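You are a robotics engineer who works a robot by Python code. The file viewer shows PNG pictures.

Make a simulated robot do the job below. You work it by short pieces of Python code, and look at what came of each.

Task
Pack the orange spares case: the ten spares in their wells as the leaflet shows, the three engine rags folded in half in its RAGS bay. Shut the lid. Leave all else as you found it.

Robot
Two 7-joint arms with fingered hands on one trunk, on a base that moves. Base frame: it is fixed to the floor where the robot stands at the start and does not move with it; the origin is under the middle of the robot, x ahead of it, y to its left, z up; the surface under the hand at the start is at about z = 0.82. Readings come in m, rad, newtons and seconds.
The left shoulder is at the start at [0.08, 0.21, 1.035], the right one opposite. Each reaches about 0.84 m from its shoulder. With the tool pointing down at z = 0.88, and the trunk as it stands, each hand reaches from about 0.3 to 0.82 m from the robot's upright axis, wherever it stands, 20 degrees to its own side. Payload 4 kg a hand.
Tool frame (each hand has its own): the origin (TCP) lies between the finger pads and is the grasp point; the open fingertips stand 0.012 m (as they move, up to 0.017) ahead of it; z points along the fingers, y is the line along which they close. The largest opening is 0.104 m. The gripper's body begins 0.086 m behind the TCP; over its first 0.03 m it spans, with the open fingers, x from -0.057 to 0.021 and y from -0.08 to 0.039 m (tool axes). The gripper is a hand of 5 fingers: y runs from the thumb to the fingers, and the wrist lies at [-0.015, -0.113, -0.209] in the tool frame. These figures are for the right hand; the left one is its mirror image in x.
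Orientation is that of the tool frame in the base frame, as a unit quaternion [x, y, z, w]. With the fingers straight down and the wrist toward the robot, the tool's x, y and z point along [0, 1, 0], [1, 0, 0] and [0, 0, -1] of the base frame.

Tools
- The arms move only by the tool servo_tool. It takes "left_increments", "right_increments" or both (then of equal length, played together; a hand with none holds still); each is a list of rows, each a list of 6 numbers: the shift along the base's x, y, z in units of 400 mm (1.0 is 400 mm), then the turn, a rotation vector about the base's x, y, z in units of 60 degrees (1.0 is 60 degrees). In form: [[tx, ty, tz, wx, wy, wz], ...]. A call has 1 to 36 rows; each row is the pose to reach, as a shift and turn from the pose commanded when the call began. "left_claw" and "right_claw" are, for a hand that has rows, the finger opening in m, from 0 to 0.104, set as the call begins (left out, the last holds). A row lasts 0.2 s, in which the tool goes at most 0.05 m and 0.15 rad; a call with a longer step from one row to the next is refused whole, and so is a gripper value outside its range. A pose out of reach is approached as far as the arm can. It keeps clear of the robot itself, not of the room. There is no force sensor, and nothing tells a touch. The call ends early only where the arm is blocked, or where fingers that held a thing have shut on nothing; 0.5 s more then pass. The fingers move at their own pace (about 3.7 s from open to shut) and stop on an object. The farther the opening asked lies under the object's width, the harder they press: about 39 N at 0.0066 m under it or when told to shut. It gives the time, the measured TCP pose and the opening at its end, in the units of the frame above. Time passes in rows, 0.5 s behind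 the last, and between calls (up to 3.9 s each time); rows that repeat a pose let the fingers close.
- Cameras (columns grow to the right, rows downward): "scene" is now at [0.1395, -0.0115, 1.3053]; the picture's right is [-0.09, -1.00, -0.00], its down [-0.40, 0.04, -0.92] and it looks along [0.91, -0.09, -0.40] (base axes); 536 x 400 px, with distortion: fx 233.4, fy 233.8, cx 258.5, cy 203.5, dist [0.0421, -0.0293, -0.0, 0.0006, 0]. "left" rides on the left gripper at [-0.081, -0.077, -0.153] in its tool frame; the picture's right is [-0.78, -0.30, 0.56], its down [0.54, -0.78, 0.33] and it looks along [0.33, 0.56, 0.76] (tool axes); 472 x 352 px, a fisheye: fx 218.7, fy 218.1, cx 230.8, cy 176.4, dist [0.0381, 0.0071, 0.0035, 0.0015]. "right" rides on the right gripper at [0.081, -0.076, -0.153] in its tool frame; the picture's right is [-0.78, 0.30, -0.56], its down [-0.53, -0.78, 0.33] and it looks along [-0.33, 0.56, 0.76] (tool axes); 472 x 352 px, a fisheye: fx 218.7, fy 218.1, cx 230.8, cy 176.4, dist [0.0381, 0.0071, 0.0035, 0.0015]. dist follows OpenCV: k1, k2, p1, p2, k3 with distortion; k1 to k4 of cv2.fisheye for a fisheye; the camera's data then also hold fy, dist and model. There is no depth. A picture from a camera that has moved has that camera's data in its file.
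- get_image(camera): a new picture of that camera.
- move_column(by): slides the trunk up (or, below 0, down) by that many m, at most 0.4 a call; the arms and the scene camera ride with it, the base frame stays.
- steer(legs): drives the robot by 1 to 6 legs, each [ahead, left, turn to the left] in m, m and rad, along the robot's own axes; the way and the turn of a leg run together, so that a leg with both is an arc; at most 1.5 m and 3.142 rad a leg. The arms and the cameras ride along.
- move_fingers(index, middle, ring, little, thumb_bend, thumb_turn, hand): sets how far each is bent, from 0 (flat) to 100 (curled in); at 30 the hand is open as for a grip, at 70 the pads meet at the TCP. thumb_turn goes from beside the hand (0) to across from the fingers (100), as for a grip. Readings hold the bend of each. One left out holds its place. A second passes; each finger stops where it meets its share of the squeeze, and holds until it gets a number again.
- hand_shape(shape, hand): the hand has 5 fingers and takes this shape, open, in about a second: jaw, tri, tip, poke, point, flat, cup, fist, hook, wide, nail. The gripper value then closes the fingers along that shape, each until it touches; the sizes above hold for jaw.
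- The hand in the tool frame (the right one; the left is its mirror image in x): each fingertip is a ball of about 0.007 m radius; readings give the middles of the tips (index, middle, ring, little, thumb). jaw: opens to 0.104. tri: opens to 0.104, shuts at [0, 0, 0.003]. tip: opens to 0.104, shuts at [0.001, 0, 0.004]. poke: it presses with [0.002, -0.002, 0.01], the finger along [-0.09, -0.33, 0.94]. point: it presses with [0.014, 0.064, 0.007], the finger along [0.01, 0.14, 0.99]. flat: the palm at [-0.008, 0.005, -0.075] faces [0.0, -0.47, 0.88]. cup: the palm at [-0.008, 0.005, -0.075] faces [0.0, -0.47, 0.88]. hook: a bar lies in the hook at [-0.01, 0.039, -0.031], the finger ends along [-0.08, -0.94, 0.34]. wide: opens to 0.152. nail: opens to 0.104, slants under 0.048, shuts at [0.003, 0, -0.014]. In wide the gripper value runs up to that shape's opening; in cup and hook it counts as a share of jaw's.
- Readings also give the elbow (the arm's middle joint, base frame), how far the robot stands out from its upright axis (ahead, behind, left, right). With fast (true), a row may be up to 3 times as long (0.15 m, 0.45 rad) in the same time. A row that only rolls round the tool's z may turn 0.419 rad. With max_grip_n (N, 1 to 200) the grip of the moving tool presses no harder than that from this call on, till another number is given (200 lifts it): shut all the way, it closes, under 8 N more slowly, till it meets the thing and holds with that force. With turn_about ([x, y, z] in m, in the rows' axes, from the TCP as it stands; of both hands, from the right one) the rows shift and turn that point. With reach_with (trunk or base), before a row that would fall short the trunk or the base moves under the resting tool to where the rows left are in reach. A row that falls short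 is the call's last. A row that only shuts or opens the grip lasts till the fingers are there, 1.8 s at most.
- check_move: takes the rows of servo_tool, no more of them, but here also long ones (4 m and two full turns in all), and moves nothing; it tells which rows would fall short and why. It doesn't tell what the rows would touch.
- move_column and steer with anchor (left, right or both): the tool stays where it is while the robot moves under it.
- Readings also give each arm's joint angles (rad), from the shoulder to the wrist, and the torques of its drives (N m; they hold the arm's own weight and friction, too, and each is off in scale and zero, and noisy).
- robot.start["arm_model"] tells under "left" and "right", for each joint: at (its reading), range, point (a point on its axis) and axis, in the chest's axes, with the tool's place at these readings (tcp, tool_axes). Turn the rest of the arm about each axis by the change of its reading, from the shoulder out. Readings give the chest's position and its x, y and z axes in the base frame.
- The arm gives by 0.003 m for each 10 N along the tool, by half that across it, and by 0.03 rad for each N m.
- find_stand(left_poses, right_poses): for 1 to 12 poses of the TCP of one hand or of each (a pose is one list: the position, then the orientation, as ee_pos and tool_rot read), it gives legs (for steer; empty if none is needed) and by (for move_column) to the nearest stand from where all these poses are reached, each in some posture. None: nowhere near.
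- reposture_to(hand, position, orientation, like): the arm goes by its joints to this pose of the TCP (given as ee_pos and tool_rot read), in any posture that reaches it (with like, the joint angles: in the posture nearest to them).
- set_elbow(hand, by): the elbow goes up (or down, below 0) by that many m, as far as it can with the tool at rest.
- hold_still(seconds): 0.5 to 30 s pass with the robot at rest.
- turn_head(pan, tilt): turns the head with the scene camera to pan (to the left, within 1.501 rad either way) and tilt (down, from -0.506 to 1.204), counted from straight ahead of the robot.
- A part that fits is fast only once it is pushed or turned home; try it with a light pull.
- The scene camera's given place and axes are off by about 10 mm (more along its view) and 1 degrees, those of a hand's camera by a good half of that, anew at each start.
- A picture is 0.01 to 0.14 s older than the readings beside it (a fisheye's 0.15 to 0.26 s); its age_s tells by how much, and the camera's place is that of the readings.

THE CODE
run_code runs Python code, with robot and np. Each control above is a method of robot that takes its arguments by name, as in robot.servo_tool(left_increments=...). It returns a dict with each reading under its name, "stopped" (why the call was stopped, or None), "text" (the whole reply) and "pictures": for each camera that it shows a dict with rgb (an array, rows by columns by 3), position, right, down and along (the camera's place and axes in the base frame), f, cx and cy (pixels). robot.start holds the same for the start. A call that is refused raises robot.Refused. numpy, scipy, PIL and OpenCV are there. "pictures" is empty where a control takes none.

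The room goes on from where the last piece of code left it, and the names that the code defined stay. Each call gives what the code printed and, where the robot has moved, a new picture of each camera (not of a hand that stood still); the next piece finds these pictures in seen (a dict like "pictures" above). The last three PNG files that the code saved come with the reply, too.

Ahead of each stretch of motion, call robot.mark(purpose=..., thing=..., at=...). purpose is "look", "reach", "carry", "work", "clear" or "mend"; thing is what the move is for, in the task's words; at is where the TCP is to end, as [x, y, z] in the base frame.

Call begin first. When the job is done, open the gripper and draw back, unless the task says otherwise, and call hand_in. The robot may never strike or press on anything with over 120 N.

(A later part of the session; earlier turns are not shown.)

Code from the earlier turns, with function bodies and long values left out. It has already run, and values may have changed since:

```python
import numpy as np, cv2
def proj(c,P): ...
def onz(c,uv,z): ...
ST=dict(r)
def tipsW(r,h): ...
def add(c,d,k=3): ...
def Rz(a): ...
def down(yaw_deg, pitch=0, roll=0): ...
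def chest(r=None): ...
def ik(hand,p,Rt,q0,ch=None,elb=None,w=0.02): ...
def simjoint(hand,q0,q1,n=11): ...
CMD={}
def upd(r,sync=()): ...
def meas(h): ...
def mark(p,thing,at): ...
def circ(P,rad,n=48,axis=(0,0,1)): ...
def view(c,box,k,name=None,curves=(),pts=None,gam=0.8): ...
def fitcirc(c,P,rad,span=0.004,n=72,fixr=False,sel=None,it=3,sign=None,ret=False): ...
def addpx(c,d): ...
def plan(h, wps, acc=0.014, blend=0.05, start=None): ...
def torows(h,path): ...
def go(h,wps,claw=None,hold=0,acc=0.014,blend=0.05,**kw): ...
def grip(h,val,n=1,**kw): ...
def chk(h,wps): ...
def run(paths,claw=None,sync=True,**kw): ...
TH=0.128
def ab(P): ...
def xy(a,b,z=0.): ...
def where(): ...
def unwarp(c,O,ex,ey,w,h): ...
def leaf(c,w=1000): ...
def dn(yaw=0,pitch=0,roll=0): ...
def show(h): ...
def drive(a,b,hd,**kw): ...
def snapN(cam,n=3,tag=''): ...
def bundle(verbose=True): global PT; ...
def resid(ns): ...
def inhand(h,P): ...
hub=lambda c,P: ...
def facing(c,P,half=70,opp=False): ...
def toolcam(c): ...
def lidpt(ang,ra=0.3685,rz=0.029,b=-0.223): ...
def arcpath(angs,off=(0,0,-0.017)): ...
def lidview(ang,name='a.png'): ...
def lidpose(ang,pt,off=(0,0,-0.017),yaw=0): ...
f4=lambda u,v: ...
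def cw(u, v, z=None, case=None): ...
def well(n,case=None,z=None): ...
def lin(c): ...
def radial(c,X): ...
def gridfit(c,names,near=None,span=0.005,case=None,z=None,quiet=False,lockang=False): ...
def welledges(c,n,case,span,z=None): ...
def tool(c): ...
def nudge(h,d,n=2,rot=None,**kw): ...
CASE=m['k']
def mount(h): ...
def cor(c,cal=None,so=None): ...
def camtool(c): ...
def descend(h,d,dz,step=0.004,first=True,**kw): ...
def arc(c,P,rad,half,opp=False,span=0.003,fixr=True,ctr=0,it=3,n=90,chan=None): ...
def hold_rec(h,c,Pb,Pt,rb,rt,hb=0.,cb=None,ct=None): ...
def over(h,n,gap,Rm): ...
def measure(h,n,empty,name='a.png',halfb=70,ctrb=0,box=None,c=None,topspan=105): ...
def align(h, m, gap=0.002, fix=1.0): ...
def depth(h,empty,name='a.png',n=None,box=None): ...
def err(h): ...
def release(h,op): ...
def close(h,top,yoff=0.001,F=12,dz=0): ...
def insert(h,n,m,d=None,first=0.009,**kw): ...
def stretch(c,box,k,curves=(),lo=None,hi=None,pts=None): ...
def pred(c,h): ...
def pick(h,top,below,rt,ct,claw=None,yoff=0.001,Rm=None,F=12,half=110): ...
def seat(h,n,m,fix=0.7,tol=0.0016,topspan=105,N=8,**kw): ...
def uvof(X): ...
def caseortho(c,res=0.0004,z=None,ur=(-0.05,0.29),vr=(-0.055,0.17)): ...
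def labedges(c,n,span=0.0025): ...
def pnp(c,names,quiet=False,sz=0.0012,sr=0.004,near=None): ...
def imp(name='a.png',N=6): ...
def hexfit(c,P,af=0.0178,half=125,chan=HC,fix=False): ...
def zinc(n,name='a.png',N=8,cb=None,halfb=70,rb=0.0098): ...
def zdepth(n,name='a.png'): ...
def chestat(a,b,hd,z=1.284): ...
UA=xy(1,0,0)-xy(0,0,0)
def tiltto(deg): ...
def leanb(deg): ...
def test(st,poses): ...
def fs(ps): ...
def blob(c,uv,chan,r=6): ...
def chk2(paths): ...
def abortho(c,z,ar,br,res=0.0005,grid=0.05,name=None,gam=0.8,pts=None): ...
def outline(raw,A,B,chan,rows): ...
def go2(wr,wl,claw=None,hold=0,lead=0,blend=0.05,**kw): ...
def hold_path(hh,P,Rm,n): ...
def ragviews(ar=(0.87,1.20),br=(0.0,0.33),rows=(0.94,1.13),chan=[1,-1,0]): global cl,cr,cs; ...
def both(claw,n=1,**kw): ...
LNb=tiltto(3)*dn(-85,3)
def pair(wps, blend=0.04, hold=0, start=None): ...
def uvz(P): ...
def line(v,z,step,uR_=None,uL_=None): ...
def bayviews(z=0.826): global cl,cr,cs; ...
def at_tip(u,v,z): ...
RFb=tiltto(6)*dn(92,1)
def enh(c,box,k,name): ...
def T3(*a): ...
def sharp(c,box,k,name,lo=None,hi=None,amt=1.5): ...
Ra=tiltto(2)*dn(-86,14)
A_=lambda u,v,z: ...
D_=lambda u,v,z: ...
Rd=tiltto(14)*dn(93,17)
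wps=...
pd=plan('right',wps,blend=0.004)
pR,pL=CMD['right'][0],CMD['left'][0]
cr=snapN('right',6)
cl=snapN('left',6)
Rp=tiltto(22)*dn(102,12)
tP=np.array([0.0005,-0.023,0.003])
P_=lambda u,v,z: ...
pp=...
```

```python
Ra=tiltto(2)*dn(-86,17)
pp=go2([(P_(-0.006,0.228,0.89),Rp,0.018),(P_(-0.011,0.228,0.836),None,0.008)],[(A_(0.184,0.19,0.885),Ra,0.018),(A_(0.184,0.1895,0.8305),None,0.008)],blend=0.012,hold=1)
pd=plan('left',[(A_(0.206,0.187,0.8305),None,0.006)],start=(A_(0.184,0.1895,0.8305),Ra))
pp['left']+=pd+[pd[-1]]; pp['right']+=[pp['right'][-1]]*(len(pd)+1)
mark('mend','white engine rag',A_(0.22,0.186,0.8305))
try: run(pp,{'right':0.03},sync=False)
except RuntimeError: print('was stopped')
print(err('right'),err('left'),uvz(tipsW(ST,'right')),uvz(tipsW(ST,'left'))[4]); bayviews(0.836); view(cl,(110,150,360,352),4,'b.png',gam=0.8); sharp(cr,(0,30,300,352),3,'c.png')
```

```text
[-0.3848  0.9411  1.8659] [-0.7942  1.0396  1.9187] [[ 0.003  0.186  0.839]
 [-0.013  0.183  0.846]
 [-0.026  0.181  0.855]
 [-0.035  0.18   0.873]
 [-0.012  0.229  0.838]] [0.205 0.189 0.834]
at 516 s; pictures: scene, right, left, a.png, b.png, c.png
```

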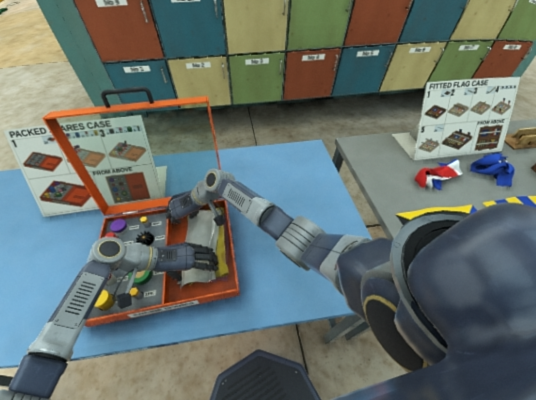

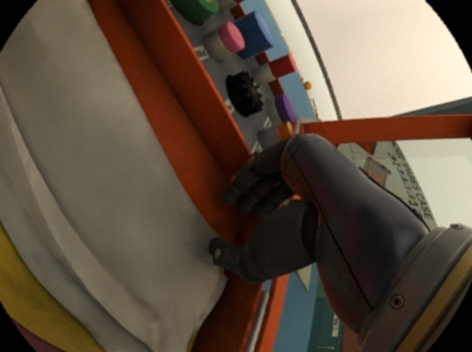

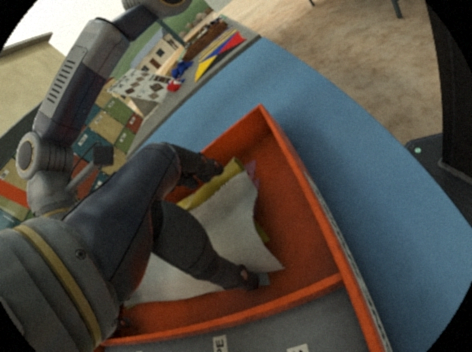

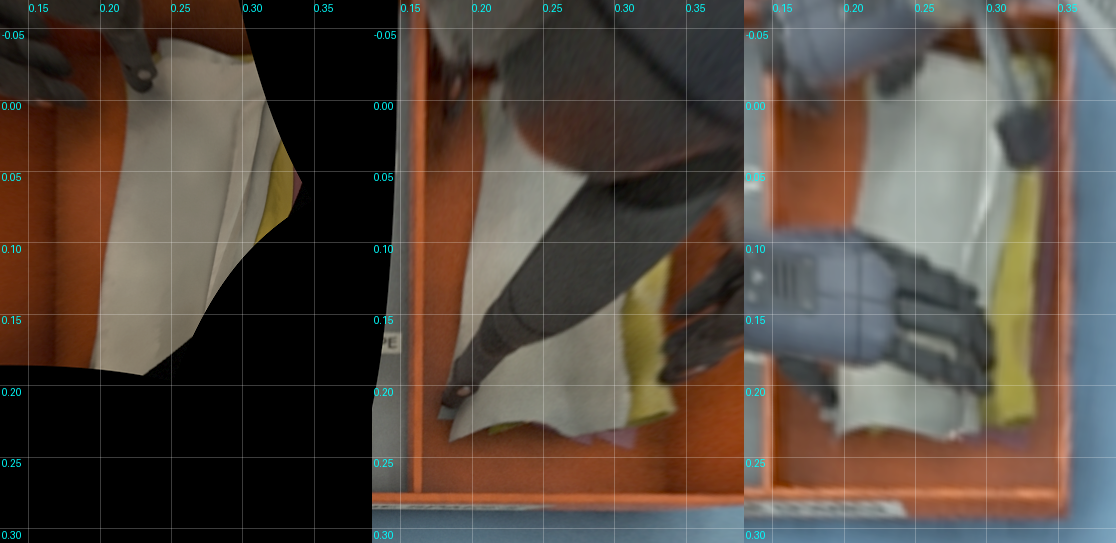

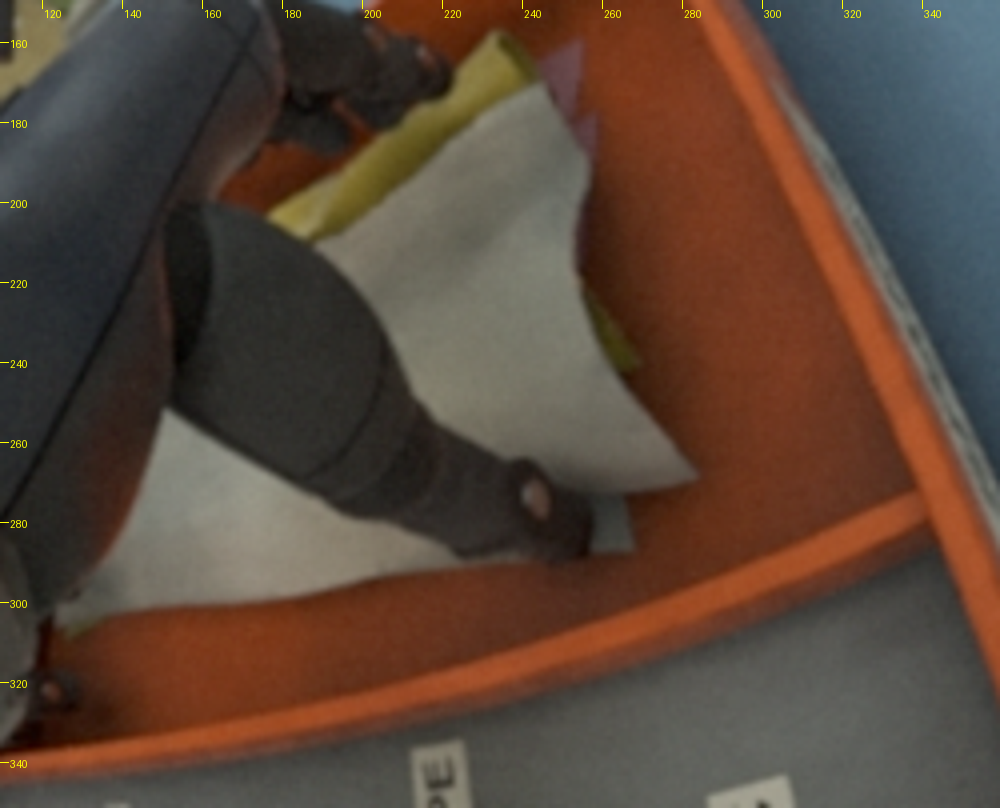

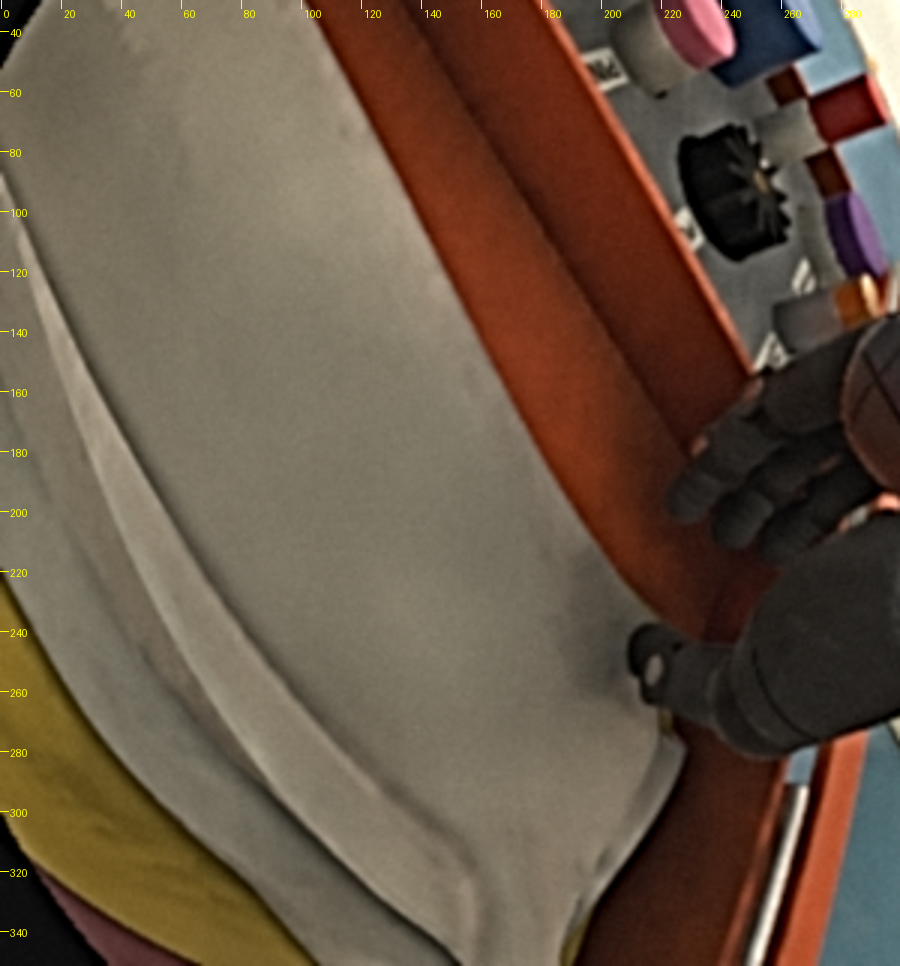

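```python
pd=plan('left',[(A_(0.218,0.186,0.8305),None,0.006)])
pR=CMD['right'][0]; pL=pd[-1][0]
a=plan('right',[(pR+[0,0,0.04]+0.004*UA,None,0.012),(cw(0.06,0.30,0.965),RFb,0.025)],blend=0.02)
b=plan('left',[(pL+[0,0,0.04],None,0.012),(cw(0.25,0.20,0.975),LNb,0.025)],blend=0.02,start=pd[-1])
pp={'right':[CMD['right']]*(len(pd)+1)+a+[a[-1]],'left':pd+[pd[-1]]+b+[b[-1]]}
try: run(pp,sync=False)
except RuntimeError: print('was stopped')
bayviews(0.838); cr=snapN('right',6); cl=snapN('left',6); cs=snapN('scene',6)
sharp(cr,(5,60,270,290),4,'b.png'); sharp(cl,(110,130,330,330),5,'c.png')
```

```text
at 521 s; pictures: scene, right, left, a.png, b.png, c.png
```

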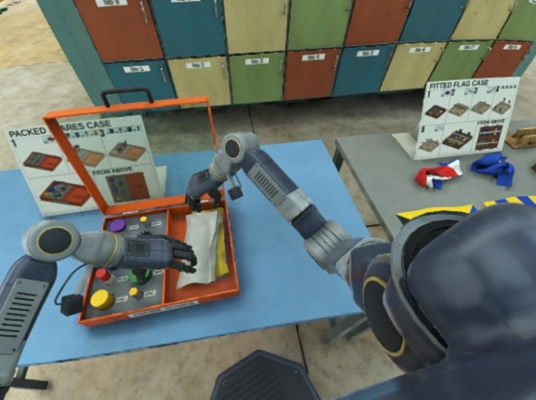

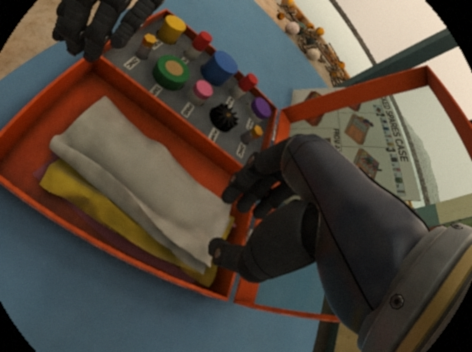

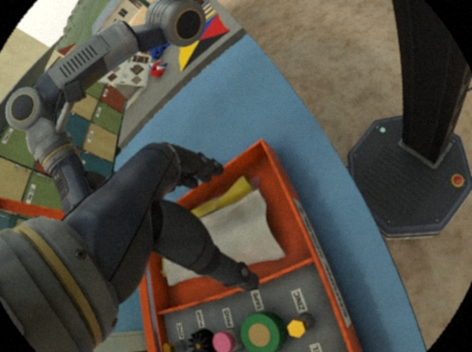

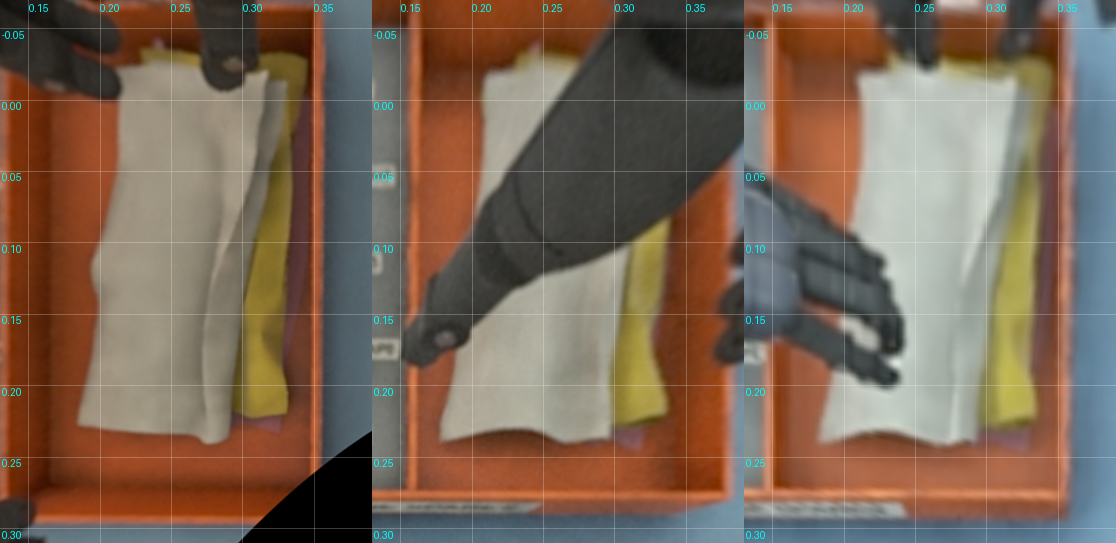

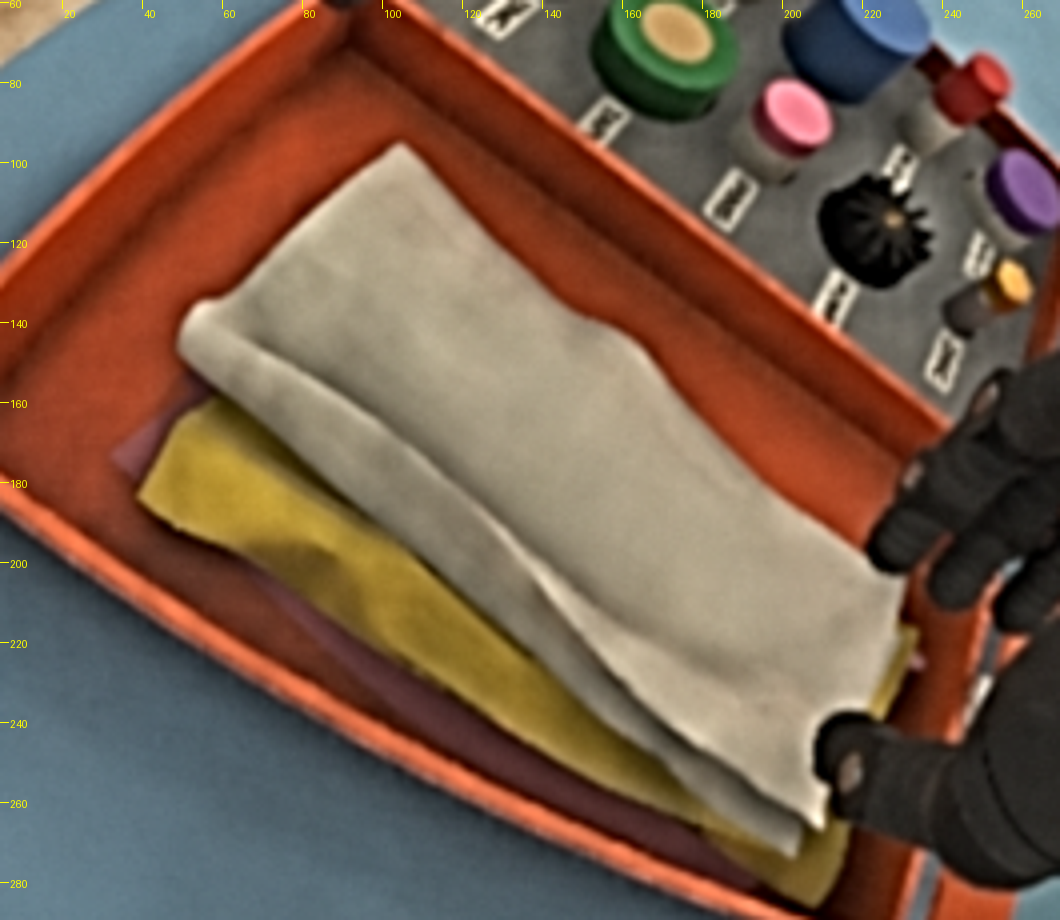

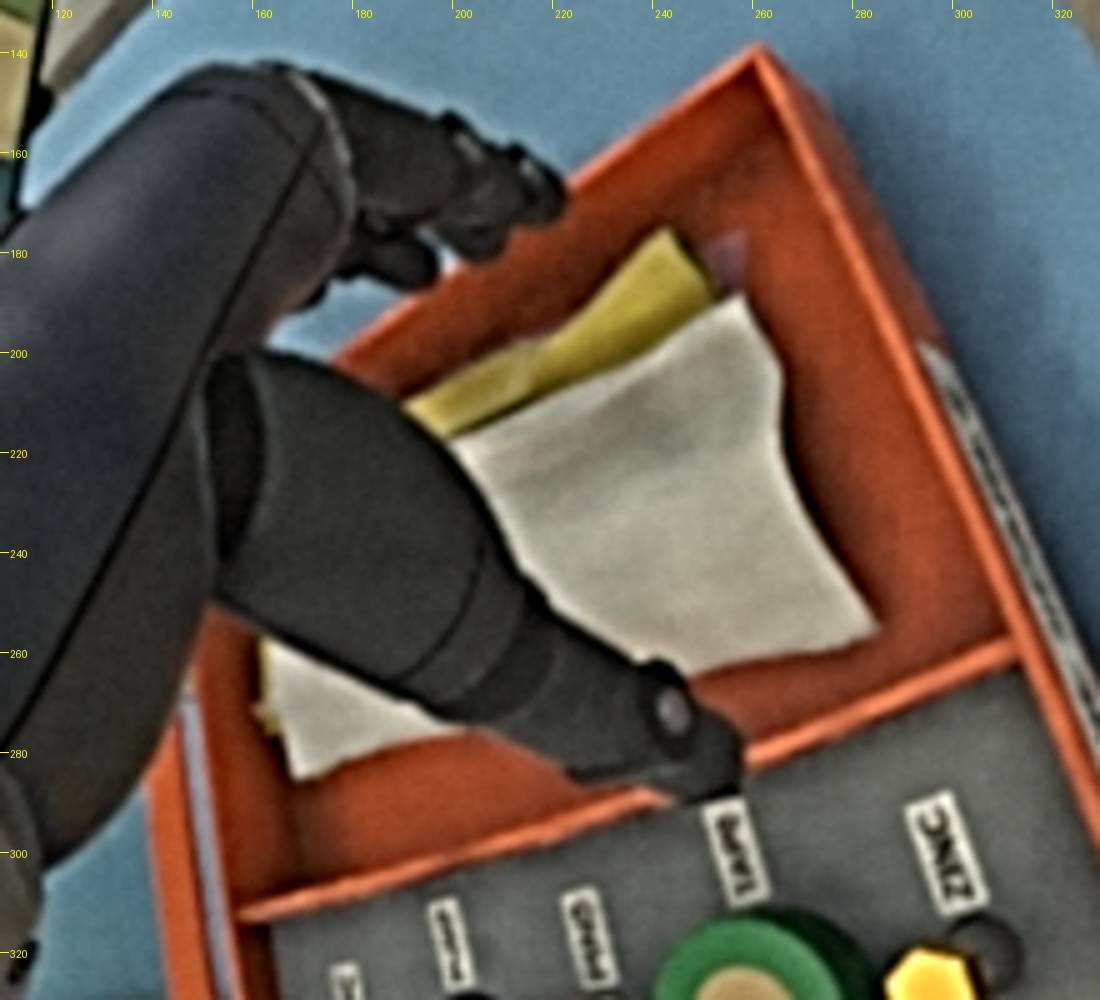

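```python
HU=-0.052; HZ=0.864
def lidw(ang,ra=0.3695,rz=0.029,v=0.153):
    t_=np.radians(ang); return cw(HU+ra*np.cos(t_)-rz*np.sin(t_),v,HZ+ra*np.sin(t_)+rz*np.cos(t_))
def lidcurves(ang):
    C=[np.array([lidw(ang,v=v) for v in np.linspace(0.098,0.208,12)])]
    for rz in (0,0.0455):
        C.append(np.array([lidw(ang,0.334,rz,v) for v in np.linspace(-0.0505,0.356,30)]))
        for v in (-0.0505,0.356): C.append(np.array([lidw(ang,ra,rz,v) for ra in np.linspace(0.006,0.334,25)]))
    return C
rim=[np.array([cw(u,v,0.864) for u in np.linspace(-0.046,0.282,25)]) for v in (-0.0505,0.153,0.356)]+[np.array([cw(u,v,0.864) for v in np.linspace(-0.0505,0.356,30)]) for u in (-0.046,0.282)]
view(cs,(20,70,260,340),4,'a.png',curves=lidcurves(103)+rim)
view(cr,(250,30,472,340),3,'b.png',curves=lidcurves(103)+rim)
print(ab(lidw(103)),ab(lidw(0)))
```

```text
[[ 0.6721 -0.2324  1.2175]] [[ 1.1521 -0.2032  0.893 ]]
at 521 s; pictures: a.png, b.png
```

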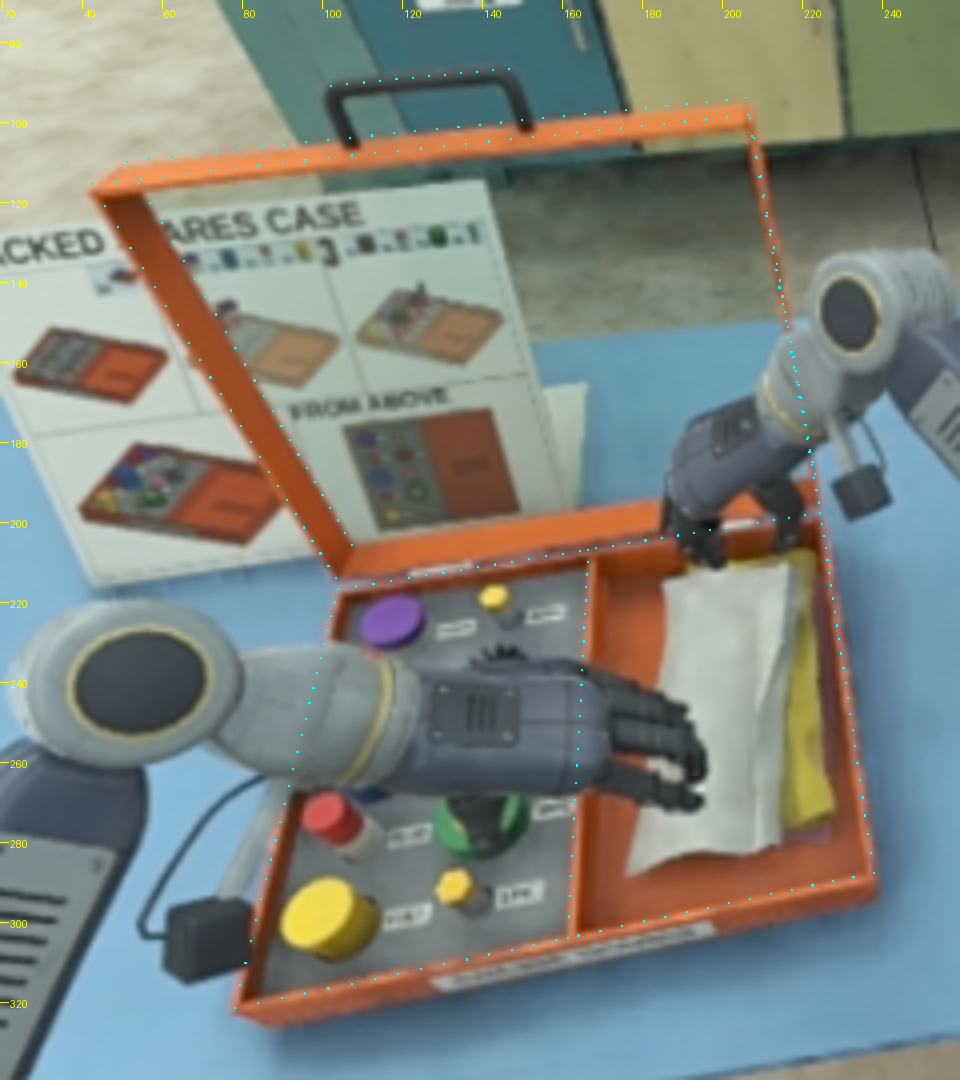

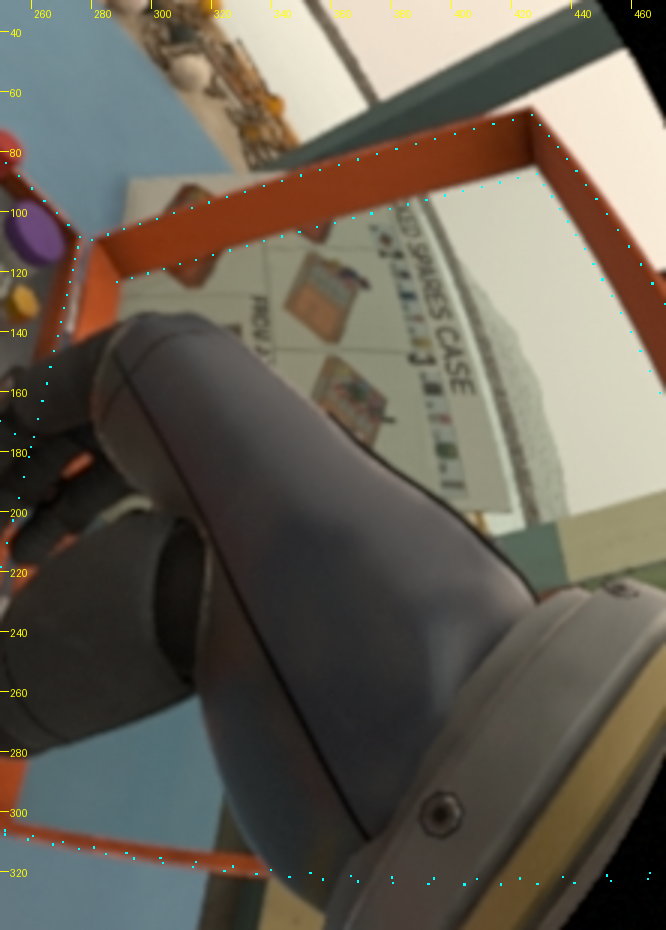

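```python
print(T3((cs,(41.8,117)),(cr,(427,65.5))), uvz(lidw(102,0.334,0,-0.0505)))
for ang in (100,101,102,103):
    print(ang,proj(cor(cr),np.array([lidw(ang,0.334,0,-0.0505)])).round(1),proj(cor(cs),np.array([lidw(ang,0.334,0,-0.0505),lidw(ang,0.334,0,0.356),lidw(ang)])).round(1))
YW=np.degrees(CASE[2]-TH); print(YW)
def lp(ang,pt=None,off=(0,0,-0.016)):
    pt=20+33*ang/102 if pt is None else pt
    Rm=dn(YW,pt); return lidw(ang,0.370)-Rm.apply(off),Rm
pG,RG=lp(102); hov=pG-RG.apply([0,0,0.06])
pl=plan('left',[(xy(0.90,-0.215,1.22),dn(-8,45),0.04),(hov,RG,0.03)],blend=0.08)
arc=[lp(a_) for a_ in np.linspace(102,0,14)]
print(len(pl)); chk2({'left':pl[::2]+[pl[-1]]+arc})
test((1.4418,0.0283,20.7),[('left',str(a_),)+lp(a_) for a_ in (102,80,60,40,20,0)])
print(robot.start['arm_model']['left'] if False else [j['range'] for j in robot.start['arm_model']['left']['joints']] if 'joints' in robot.start['arm_model']['left'] else robot.start['arm_model']['left'].keys())
```

```text
[[-0.121 -0.049  1.19 ]] [array([ 0.2, -0.4]), array([-0.4, -0.3])]
[ 0.7761 -0.3354  1.1903] [[-0.121 -0.051  1.191]]
100 [[425.8  59.8]] [[ 39.1 118.1]
 [206.7 100.2]
 [122.7  90.1]]
101 [[426.3  62.5]] [[ 40.3 117.2]
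 [206.6  99.5]
 [123.4  89.6]]
102 [[426.6  65.2]] [[ 41.4 116.4]
 [206.6  98.9]
 [124.   89.2]]
103 [[426.9  67.8]] [[ 42.6 115.6]
 [206.5  98.3]
 [124.7  88.8]]
3.4833192384341687
21
every row is in reach
  left 102 e 0.000 [-0.32  1.13  0.08  0.73  0.04 -0.3  -0.12] elb [[ 1.18 -0.2   1.14]] wr [[ 0.9  -0.23  1.25]] sh [[ 1.44 -0.2   1.28]]
  left 80 e 0.000 [-0.53  0.85  0.35  1.52 -0.03 -0.89 -0.24] elb [[ 1.24 -0.15  1.07]] wr [[ 1.04 -0.23  1.29]] sh [[ 1.44 -0.2   1.28]]
  left 60 e 0.000 [-0.67  0.59  0.47  2.   -0.04 -1.21 -0.24] elb [[ 1.3  -0.14  1.03]] wr [[ 1.15 -0.22  1.28]] sh [[ 1.44 -0.2   1.28]]
  left 40 e 0.000 [-0.91  0.15  0.67  2.31  0.01 -1.21 -0.11] elb [[ 1.43 -0.17  0.99]] wr [[ 1.25 -0.21  1.22]] sh [[ 1.44 -0.2   1.28]]
  left 20 e 0.000 [-1.03 -0.51  0.54  2.34 -0.14 -0.84  0.43] elb [[ 1.58 -0.29  1.03]] wr [[ 1.31 -0.21  1.14]] sh [[ 1.44 -0.2   1.28]]
  left 0 e 0.007 [-1.83  0.95  2.55  2.07  0.53 -0.98 -1.56] elb [[1.43 0.06 1.12]] wr [[ 1.31 -0.21  1.05]] sh [[ 1.44 -0.2   1.28]]
dict_keys(['at', 'range', 'point', 'axis', 'slides', 'tcp', 'tool_axes'])
at 521 s; pictures: scene
```

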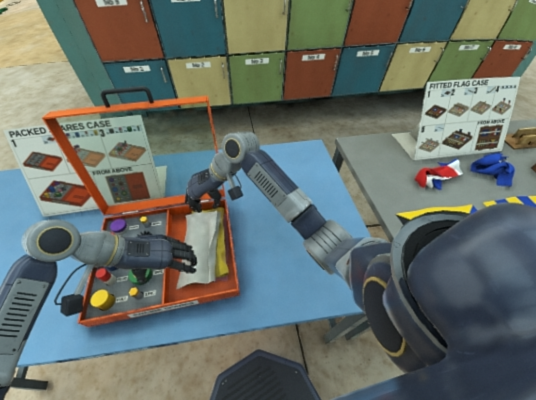

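```python
print(robot.start['arm_model']['left']['range'])
mark('reach','lid handle',pG)
upd(robot.hand_shape(shape='tri',hand='left'))
CMD['left']=meas('left')
hov=pG-RG.apply([0,0,0.055])
pl=plan('left',[(xy(0.90,-0.215,1.21),dn(-8,45),0.04),(hov,RG,0.03)],blend=0.08)
pr=plan('right',[(xy(0.95,0.02,1.02),None,0.04),(xy(1.08,0.24,1.02),dn(55,8),0.04)],blend=0.06)
pp={'left':pl+[pl[-1]],'right':pr+[pr[-1]]*(len(pl)+1-len(pr))}; chk2(pp)
try: run(pp,{'left':0.022},sync=False)
except RuntimeError: print('was stopped')
show('left'); show('right'); print(ST['left_fingertips'])
cl=snapN('left',4); cs=snapN('scene',4)
view(cl,(100,80,400,352),3,'a.png',curves=lidcurves(102),pts=tipsW(ST,'left'))
view(cs,(20,40,260,340),4,'b.png',curves=lidcurves(102)+rim,pts=tipsW(ST,'left'))
```

```text
[[-1.8675, 1.8675], [-1.15192, 2.16421], [-2.56563, 2.56563], [0.03491, 2.56563], [-2.86234, 2.86234], [-2.00713, 2.00713], [-3.00197, 3.00197]]
every row is in reach
left ab [ 0.7087 -0.2303  1.2432] ypr [ 2.8 53.   0.6] open 0.0208 q [0.005, 1.107, -0.607, 1.075, 0.01, -0.518, 0.522] elb [ 1.202 -0.301  1.136] chest 1.2844 t 530.2
right ab [1.0801 0.2411 1.0205] ypr [55.2  8.   0.1] open 0.0307 q [0.176, 1.621, 1.951, 2.213, -1.278, -2.019, -3.009] elb [1.003 0.123 1.307] chest 1.2844 t 530.2
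[[-0.0077, 0.0178, 0.0035], [0.0092, 0.0184, 0.0042], [0.0246, -0.0066, -0.0552], [0.0373, -0.008, -0.0622], [0.0003, -0.0184, 0.0031]]
at 530 s; pictures: scene, right, left, a.png, b.png
```

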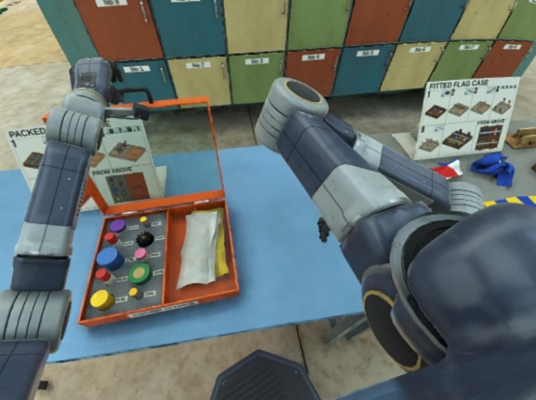

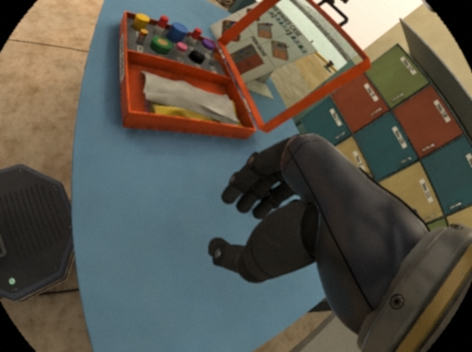

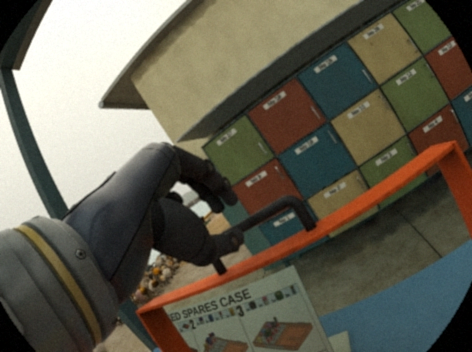

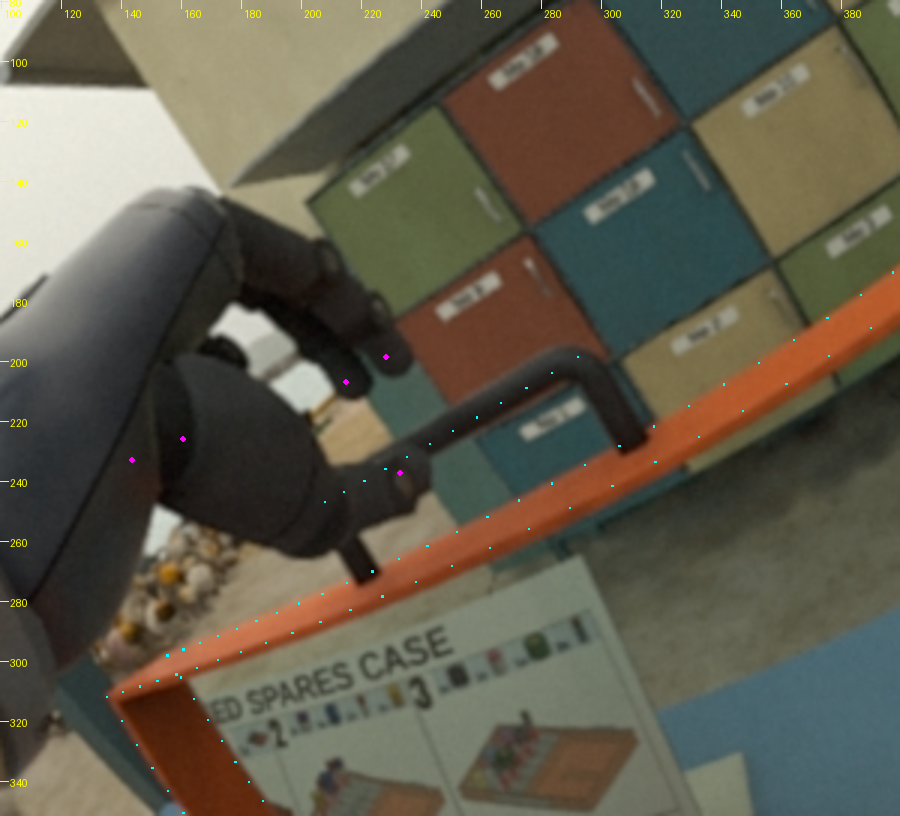

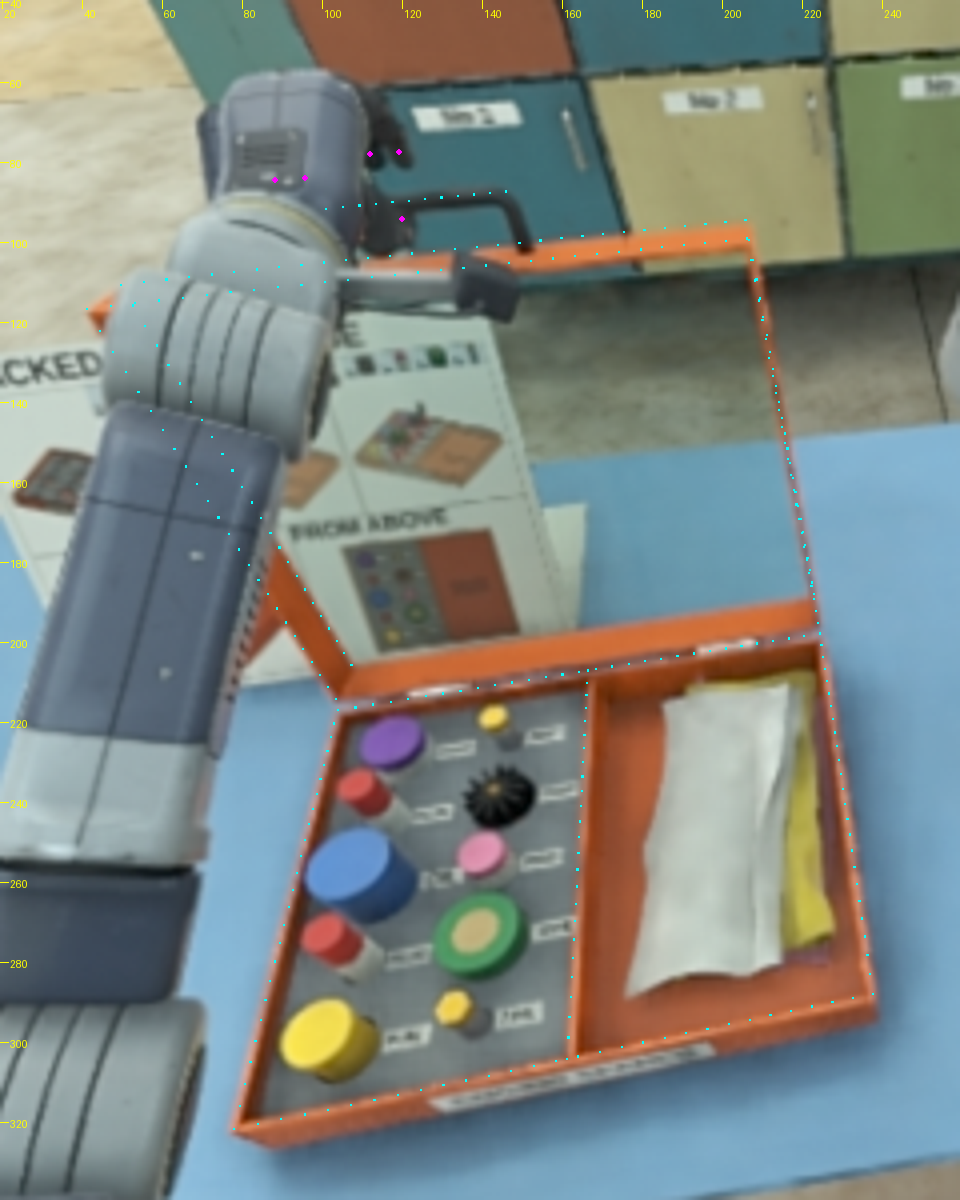

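```python
pG2=pG+[0,0,0.001]
try: go('left',[(pG2-RG.apply([0,0,0.02]),RG,0.012),(pG2,RG,0.007)],hold=1,sync=False)
except RuntimeError: print('was stopped')
print(err('left'))
try: run({'left':[CMD['left']]*2},{'left':0.0},sync=False,max_grip_n=15)
except RuntimeError: print('was stopped')
show('left'); print(err('left'),ST['left_fingertips'])
cl=snapN('left',4); cs=snapN('scene',4)
view(cl,(100,80,400,352),3,'a.png',curves=lidcurves(102),pts=tipsW(ST,'left'))
view(cs,(20,40,260,340),4,'b.png',curves=lidcurves(102)+rim,pts=tipsW(ST,'left'))
```

```text
[0.0286 0.388  0.0439]
left ab [ 0.6651 -0.233   1.2103] ypr [ 2.8 53.   0.6] open 0.0 q [-0.091, 1.162, -0.553, 0.784, -0.077, -0.323, 0.571] elb [ 1.186 -0.279  1.15 ] chest 1.2844 t 534.4
[-0.2714 -0.212  -0.9561] [[-0.0096, 0.0017, 0.0029], [0.0095, -0.0002, 0.0036], [0.0244, -0.0063, -0.0639], [0.0367, -0.0075, -0.0702], [-0.0002, -0.0047, 0.0012]]
at 534 s; pictures: scene, left, a.png, b.png
```

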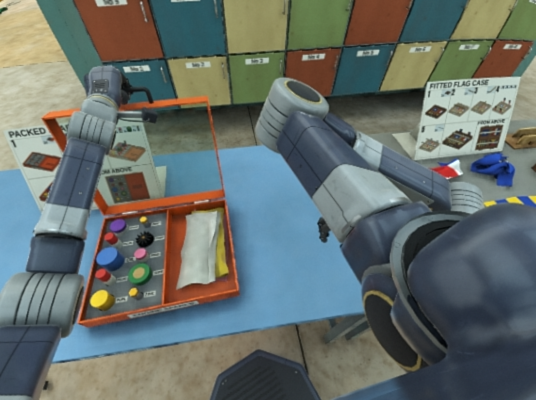

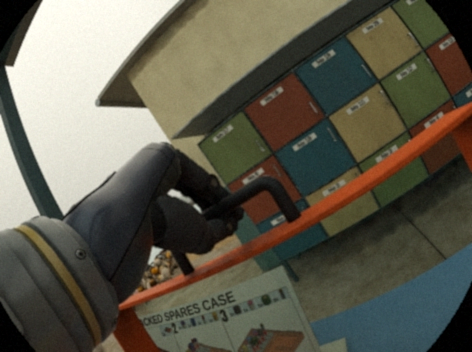

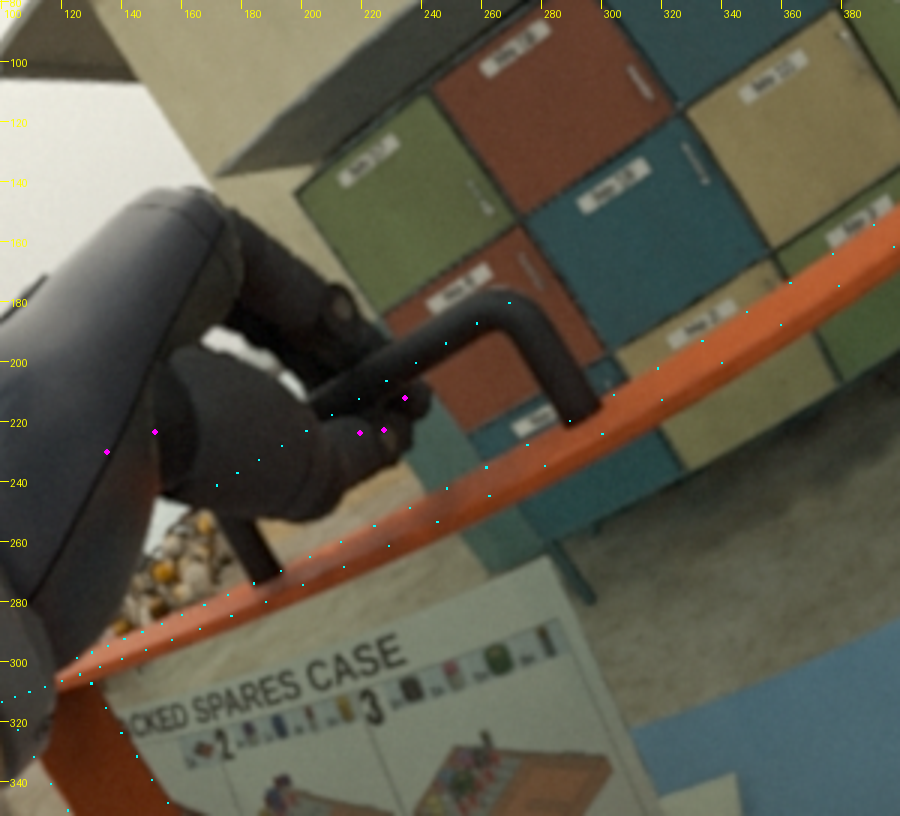

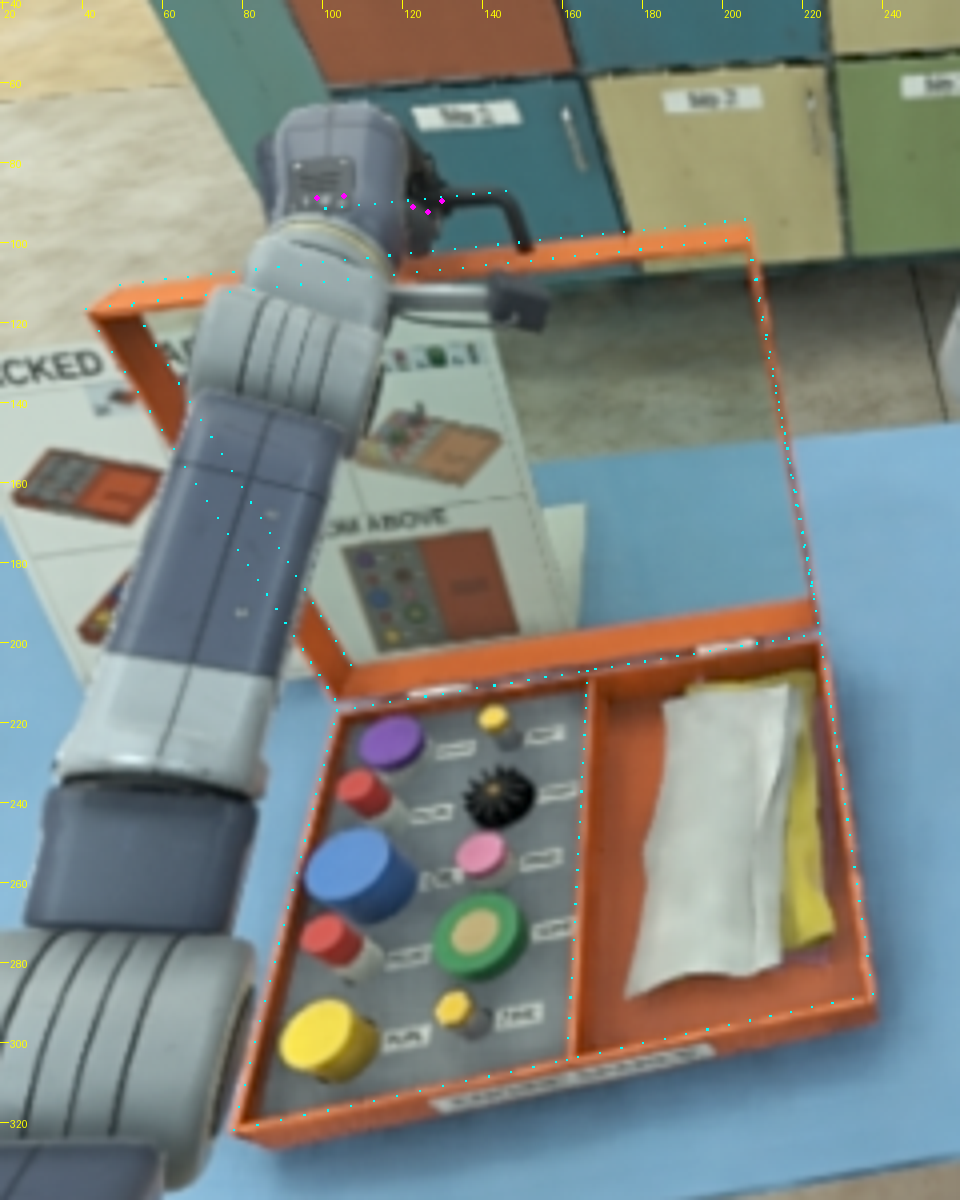

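```python
angs=[101.5,100.3,98.3,95.5,92,88,83.5,79,74.5,70,65.5,61,56.5,52,47.5,43,38.5,34,29.5,25,21,17,13.5,10.5,8,6,4.7,4,4]
pa=[lp(a_) for a_ in angs]; chk2({'left':pa}); chk2({'left':pa+[lp(2),lp(0),lp(-0.4)]})
```

```text
every row is in reach
every row is in reach
at 534 s; pictures: scene
```

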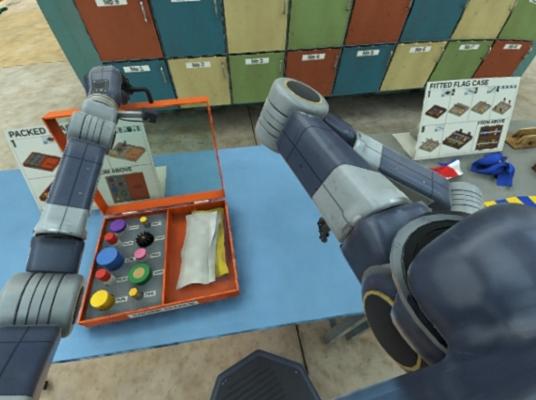

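```python
mark('work','lid',lp(0)[0])
try: r=run({'left':pa},sync=False)
except RuntimeError as e: print('was stopped',e)
show('left'); print(err('left'),ST['left_fingertips'])
cl=snapN('left',4); cs=snapN('scene',4); cr=snapN('right',4)
view(cl,(0,0,472,352),2,'a.png',curves=lidcurves(4)+rim,pts=tipsW(ST,'left'))
view(cs,(20,150,280,400),4,'b.png',curves=lidcurves(4)+rim,pts=tipsW(ST,'left'))
view(cr,(80,0,300,160),5,'c.png',gam=0.7)
```

```text
left off by [ 0.0007 -0.0012  0.0038] 0.007974269196109735
left ab [ 1.1444 -0.205   0.9076] ypr [ 3.6 21.6  0.3] open 0.0 q [0.323, -0.658, -0.288, 2.149, 0.414, -0.602, -0.71] elb [ 1.6   -0.075  1.059] chest 1.2842 t 540.5
[ 0.7088 -1.172   3.7684] [[-0.0092, 0.0028, 0.0041], [0.0094, 0.0005, 0.0025], [0.0248, -0.0048, -0.0666], [0.0372, -0.0066, -0.0708], [-0.0002, -0.0047, 0.0012]]
at 540 s; pictures: scene, left, a.png, b.png, c.png
```

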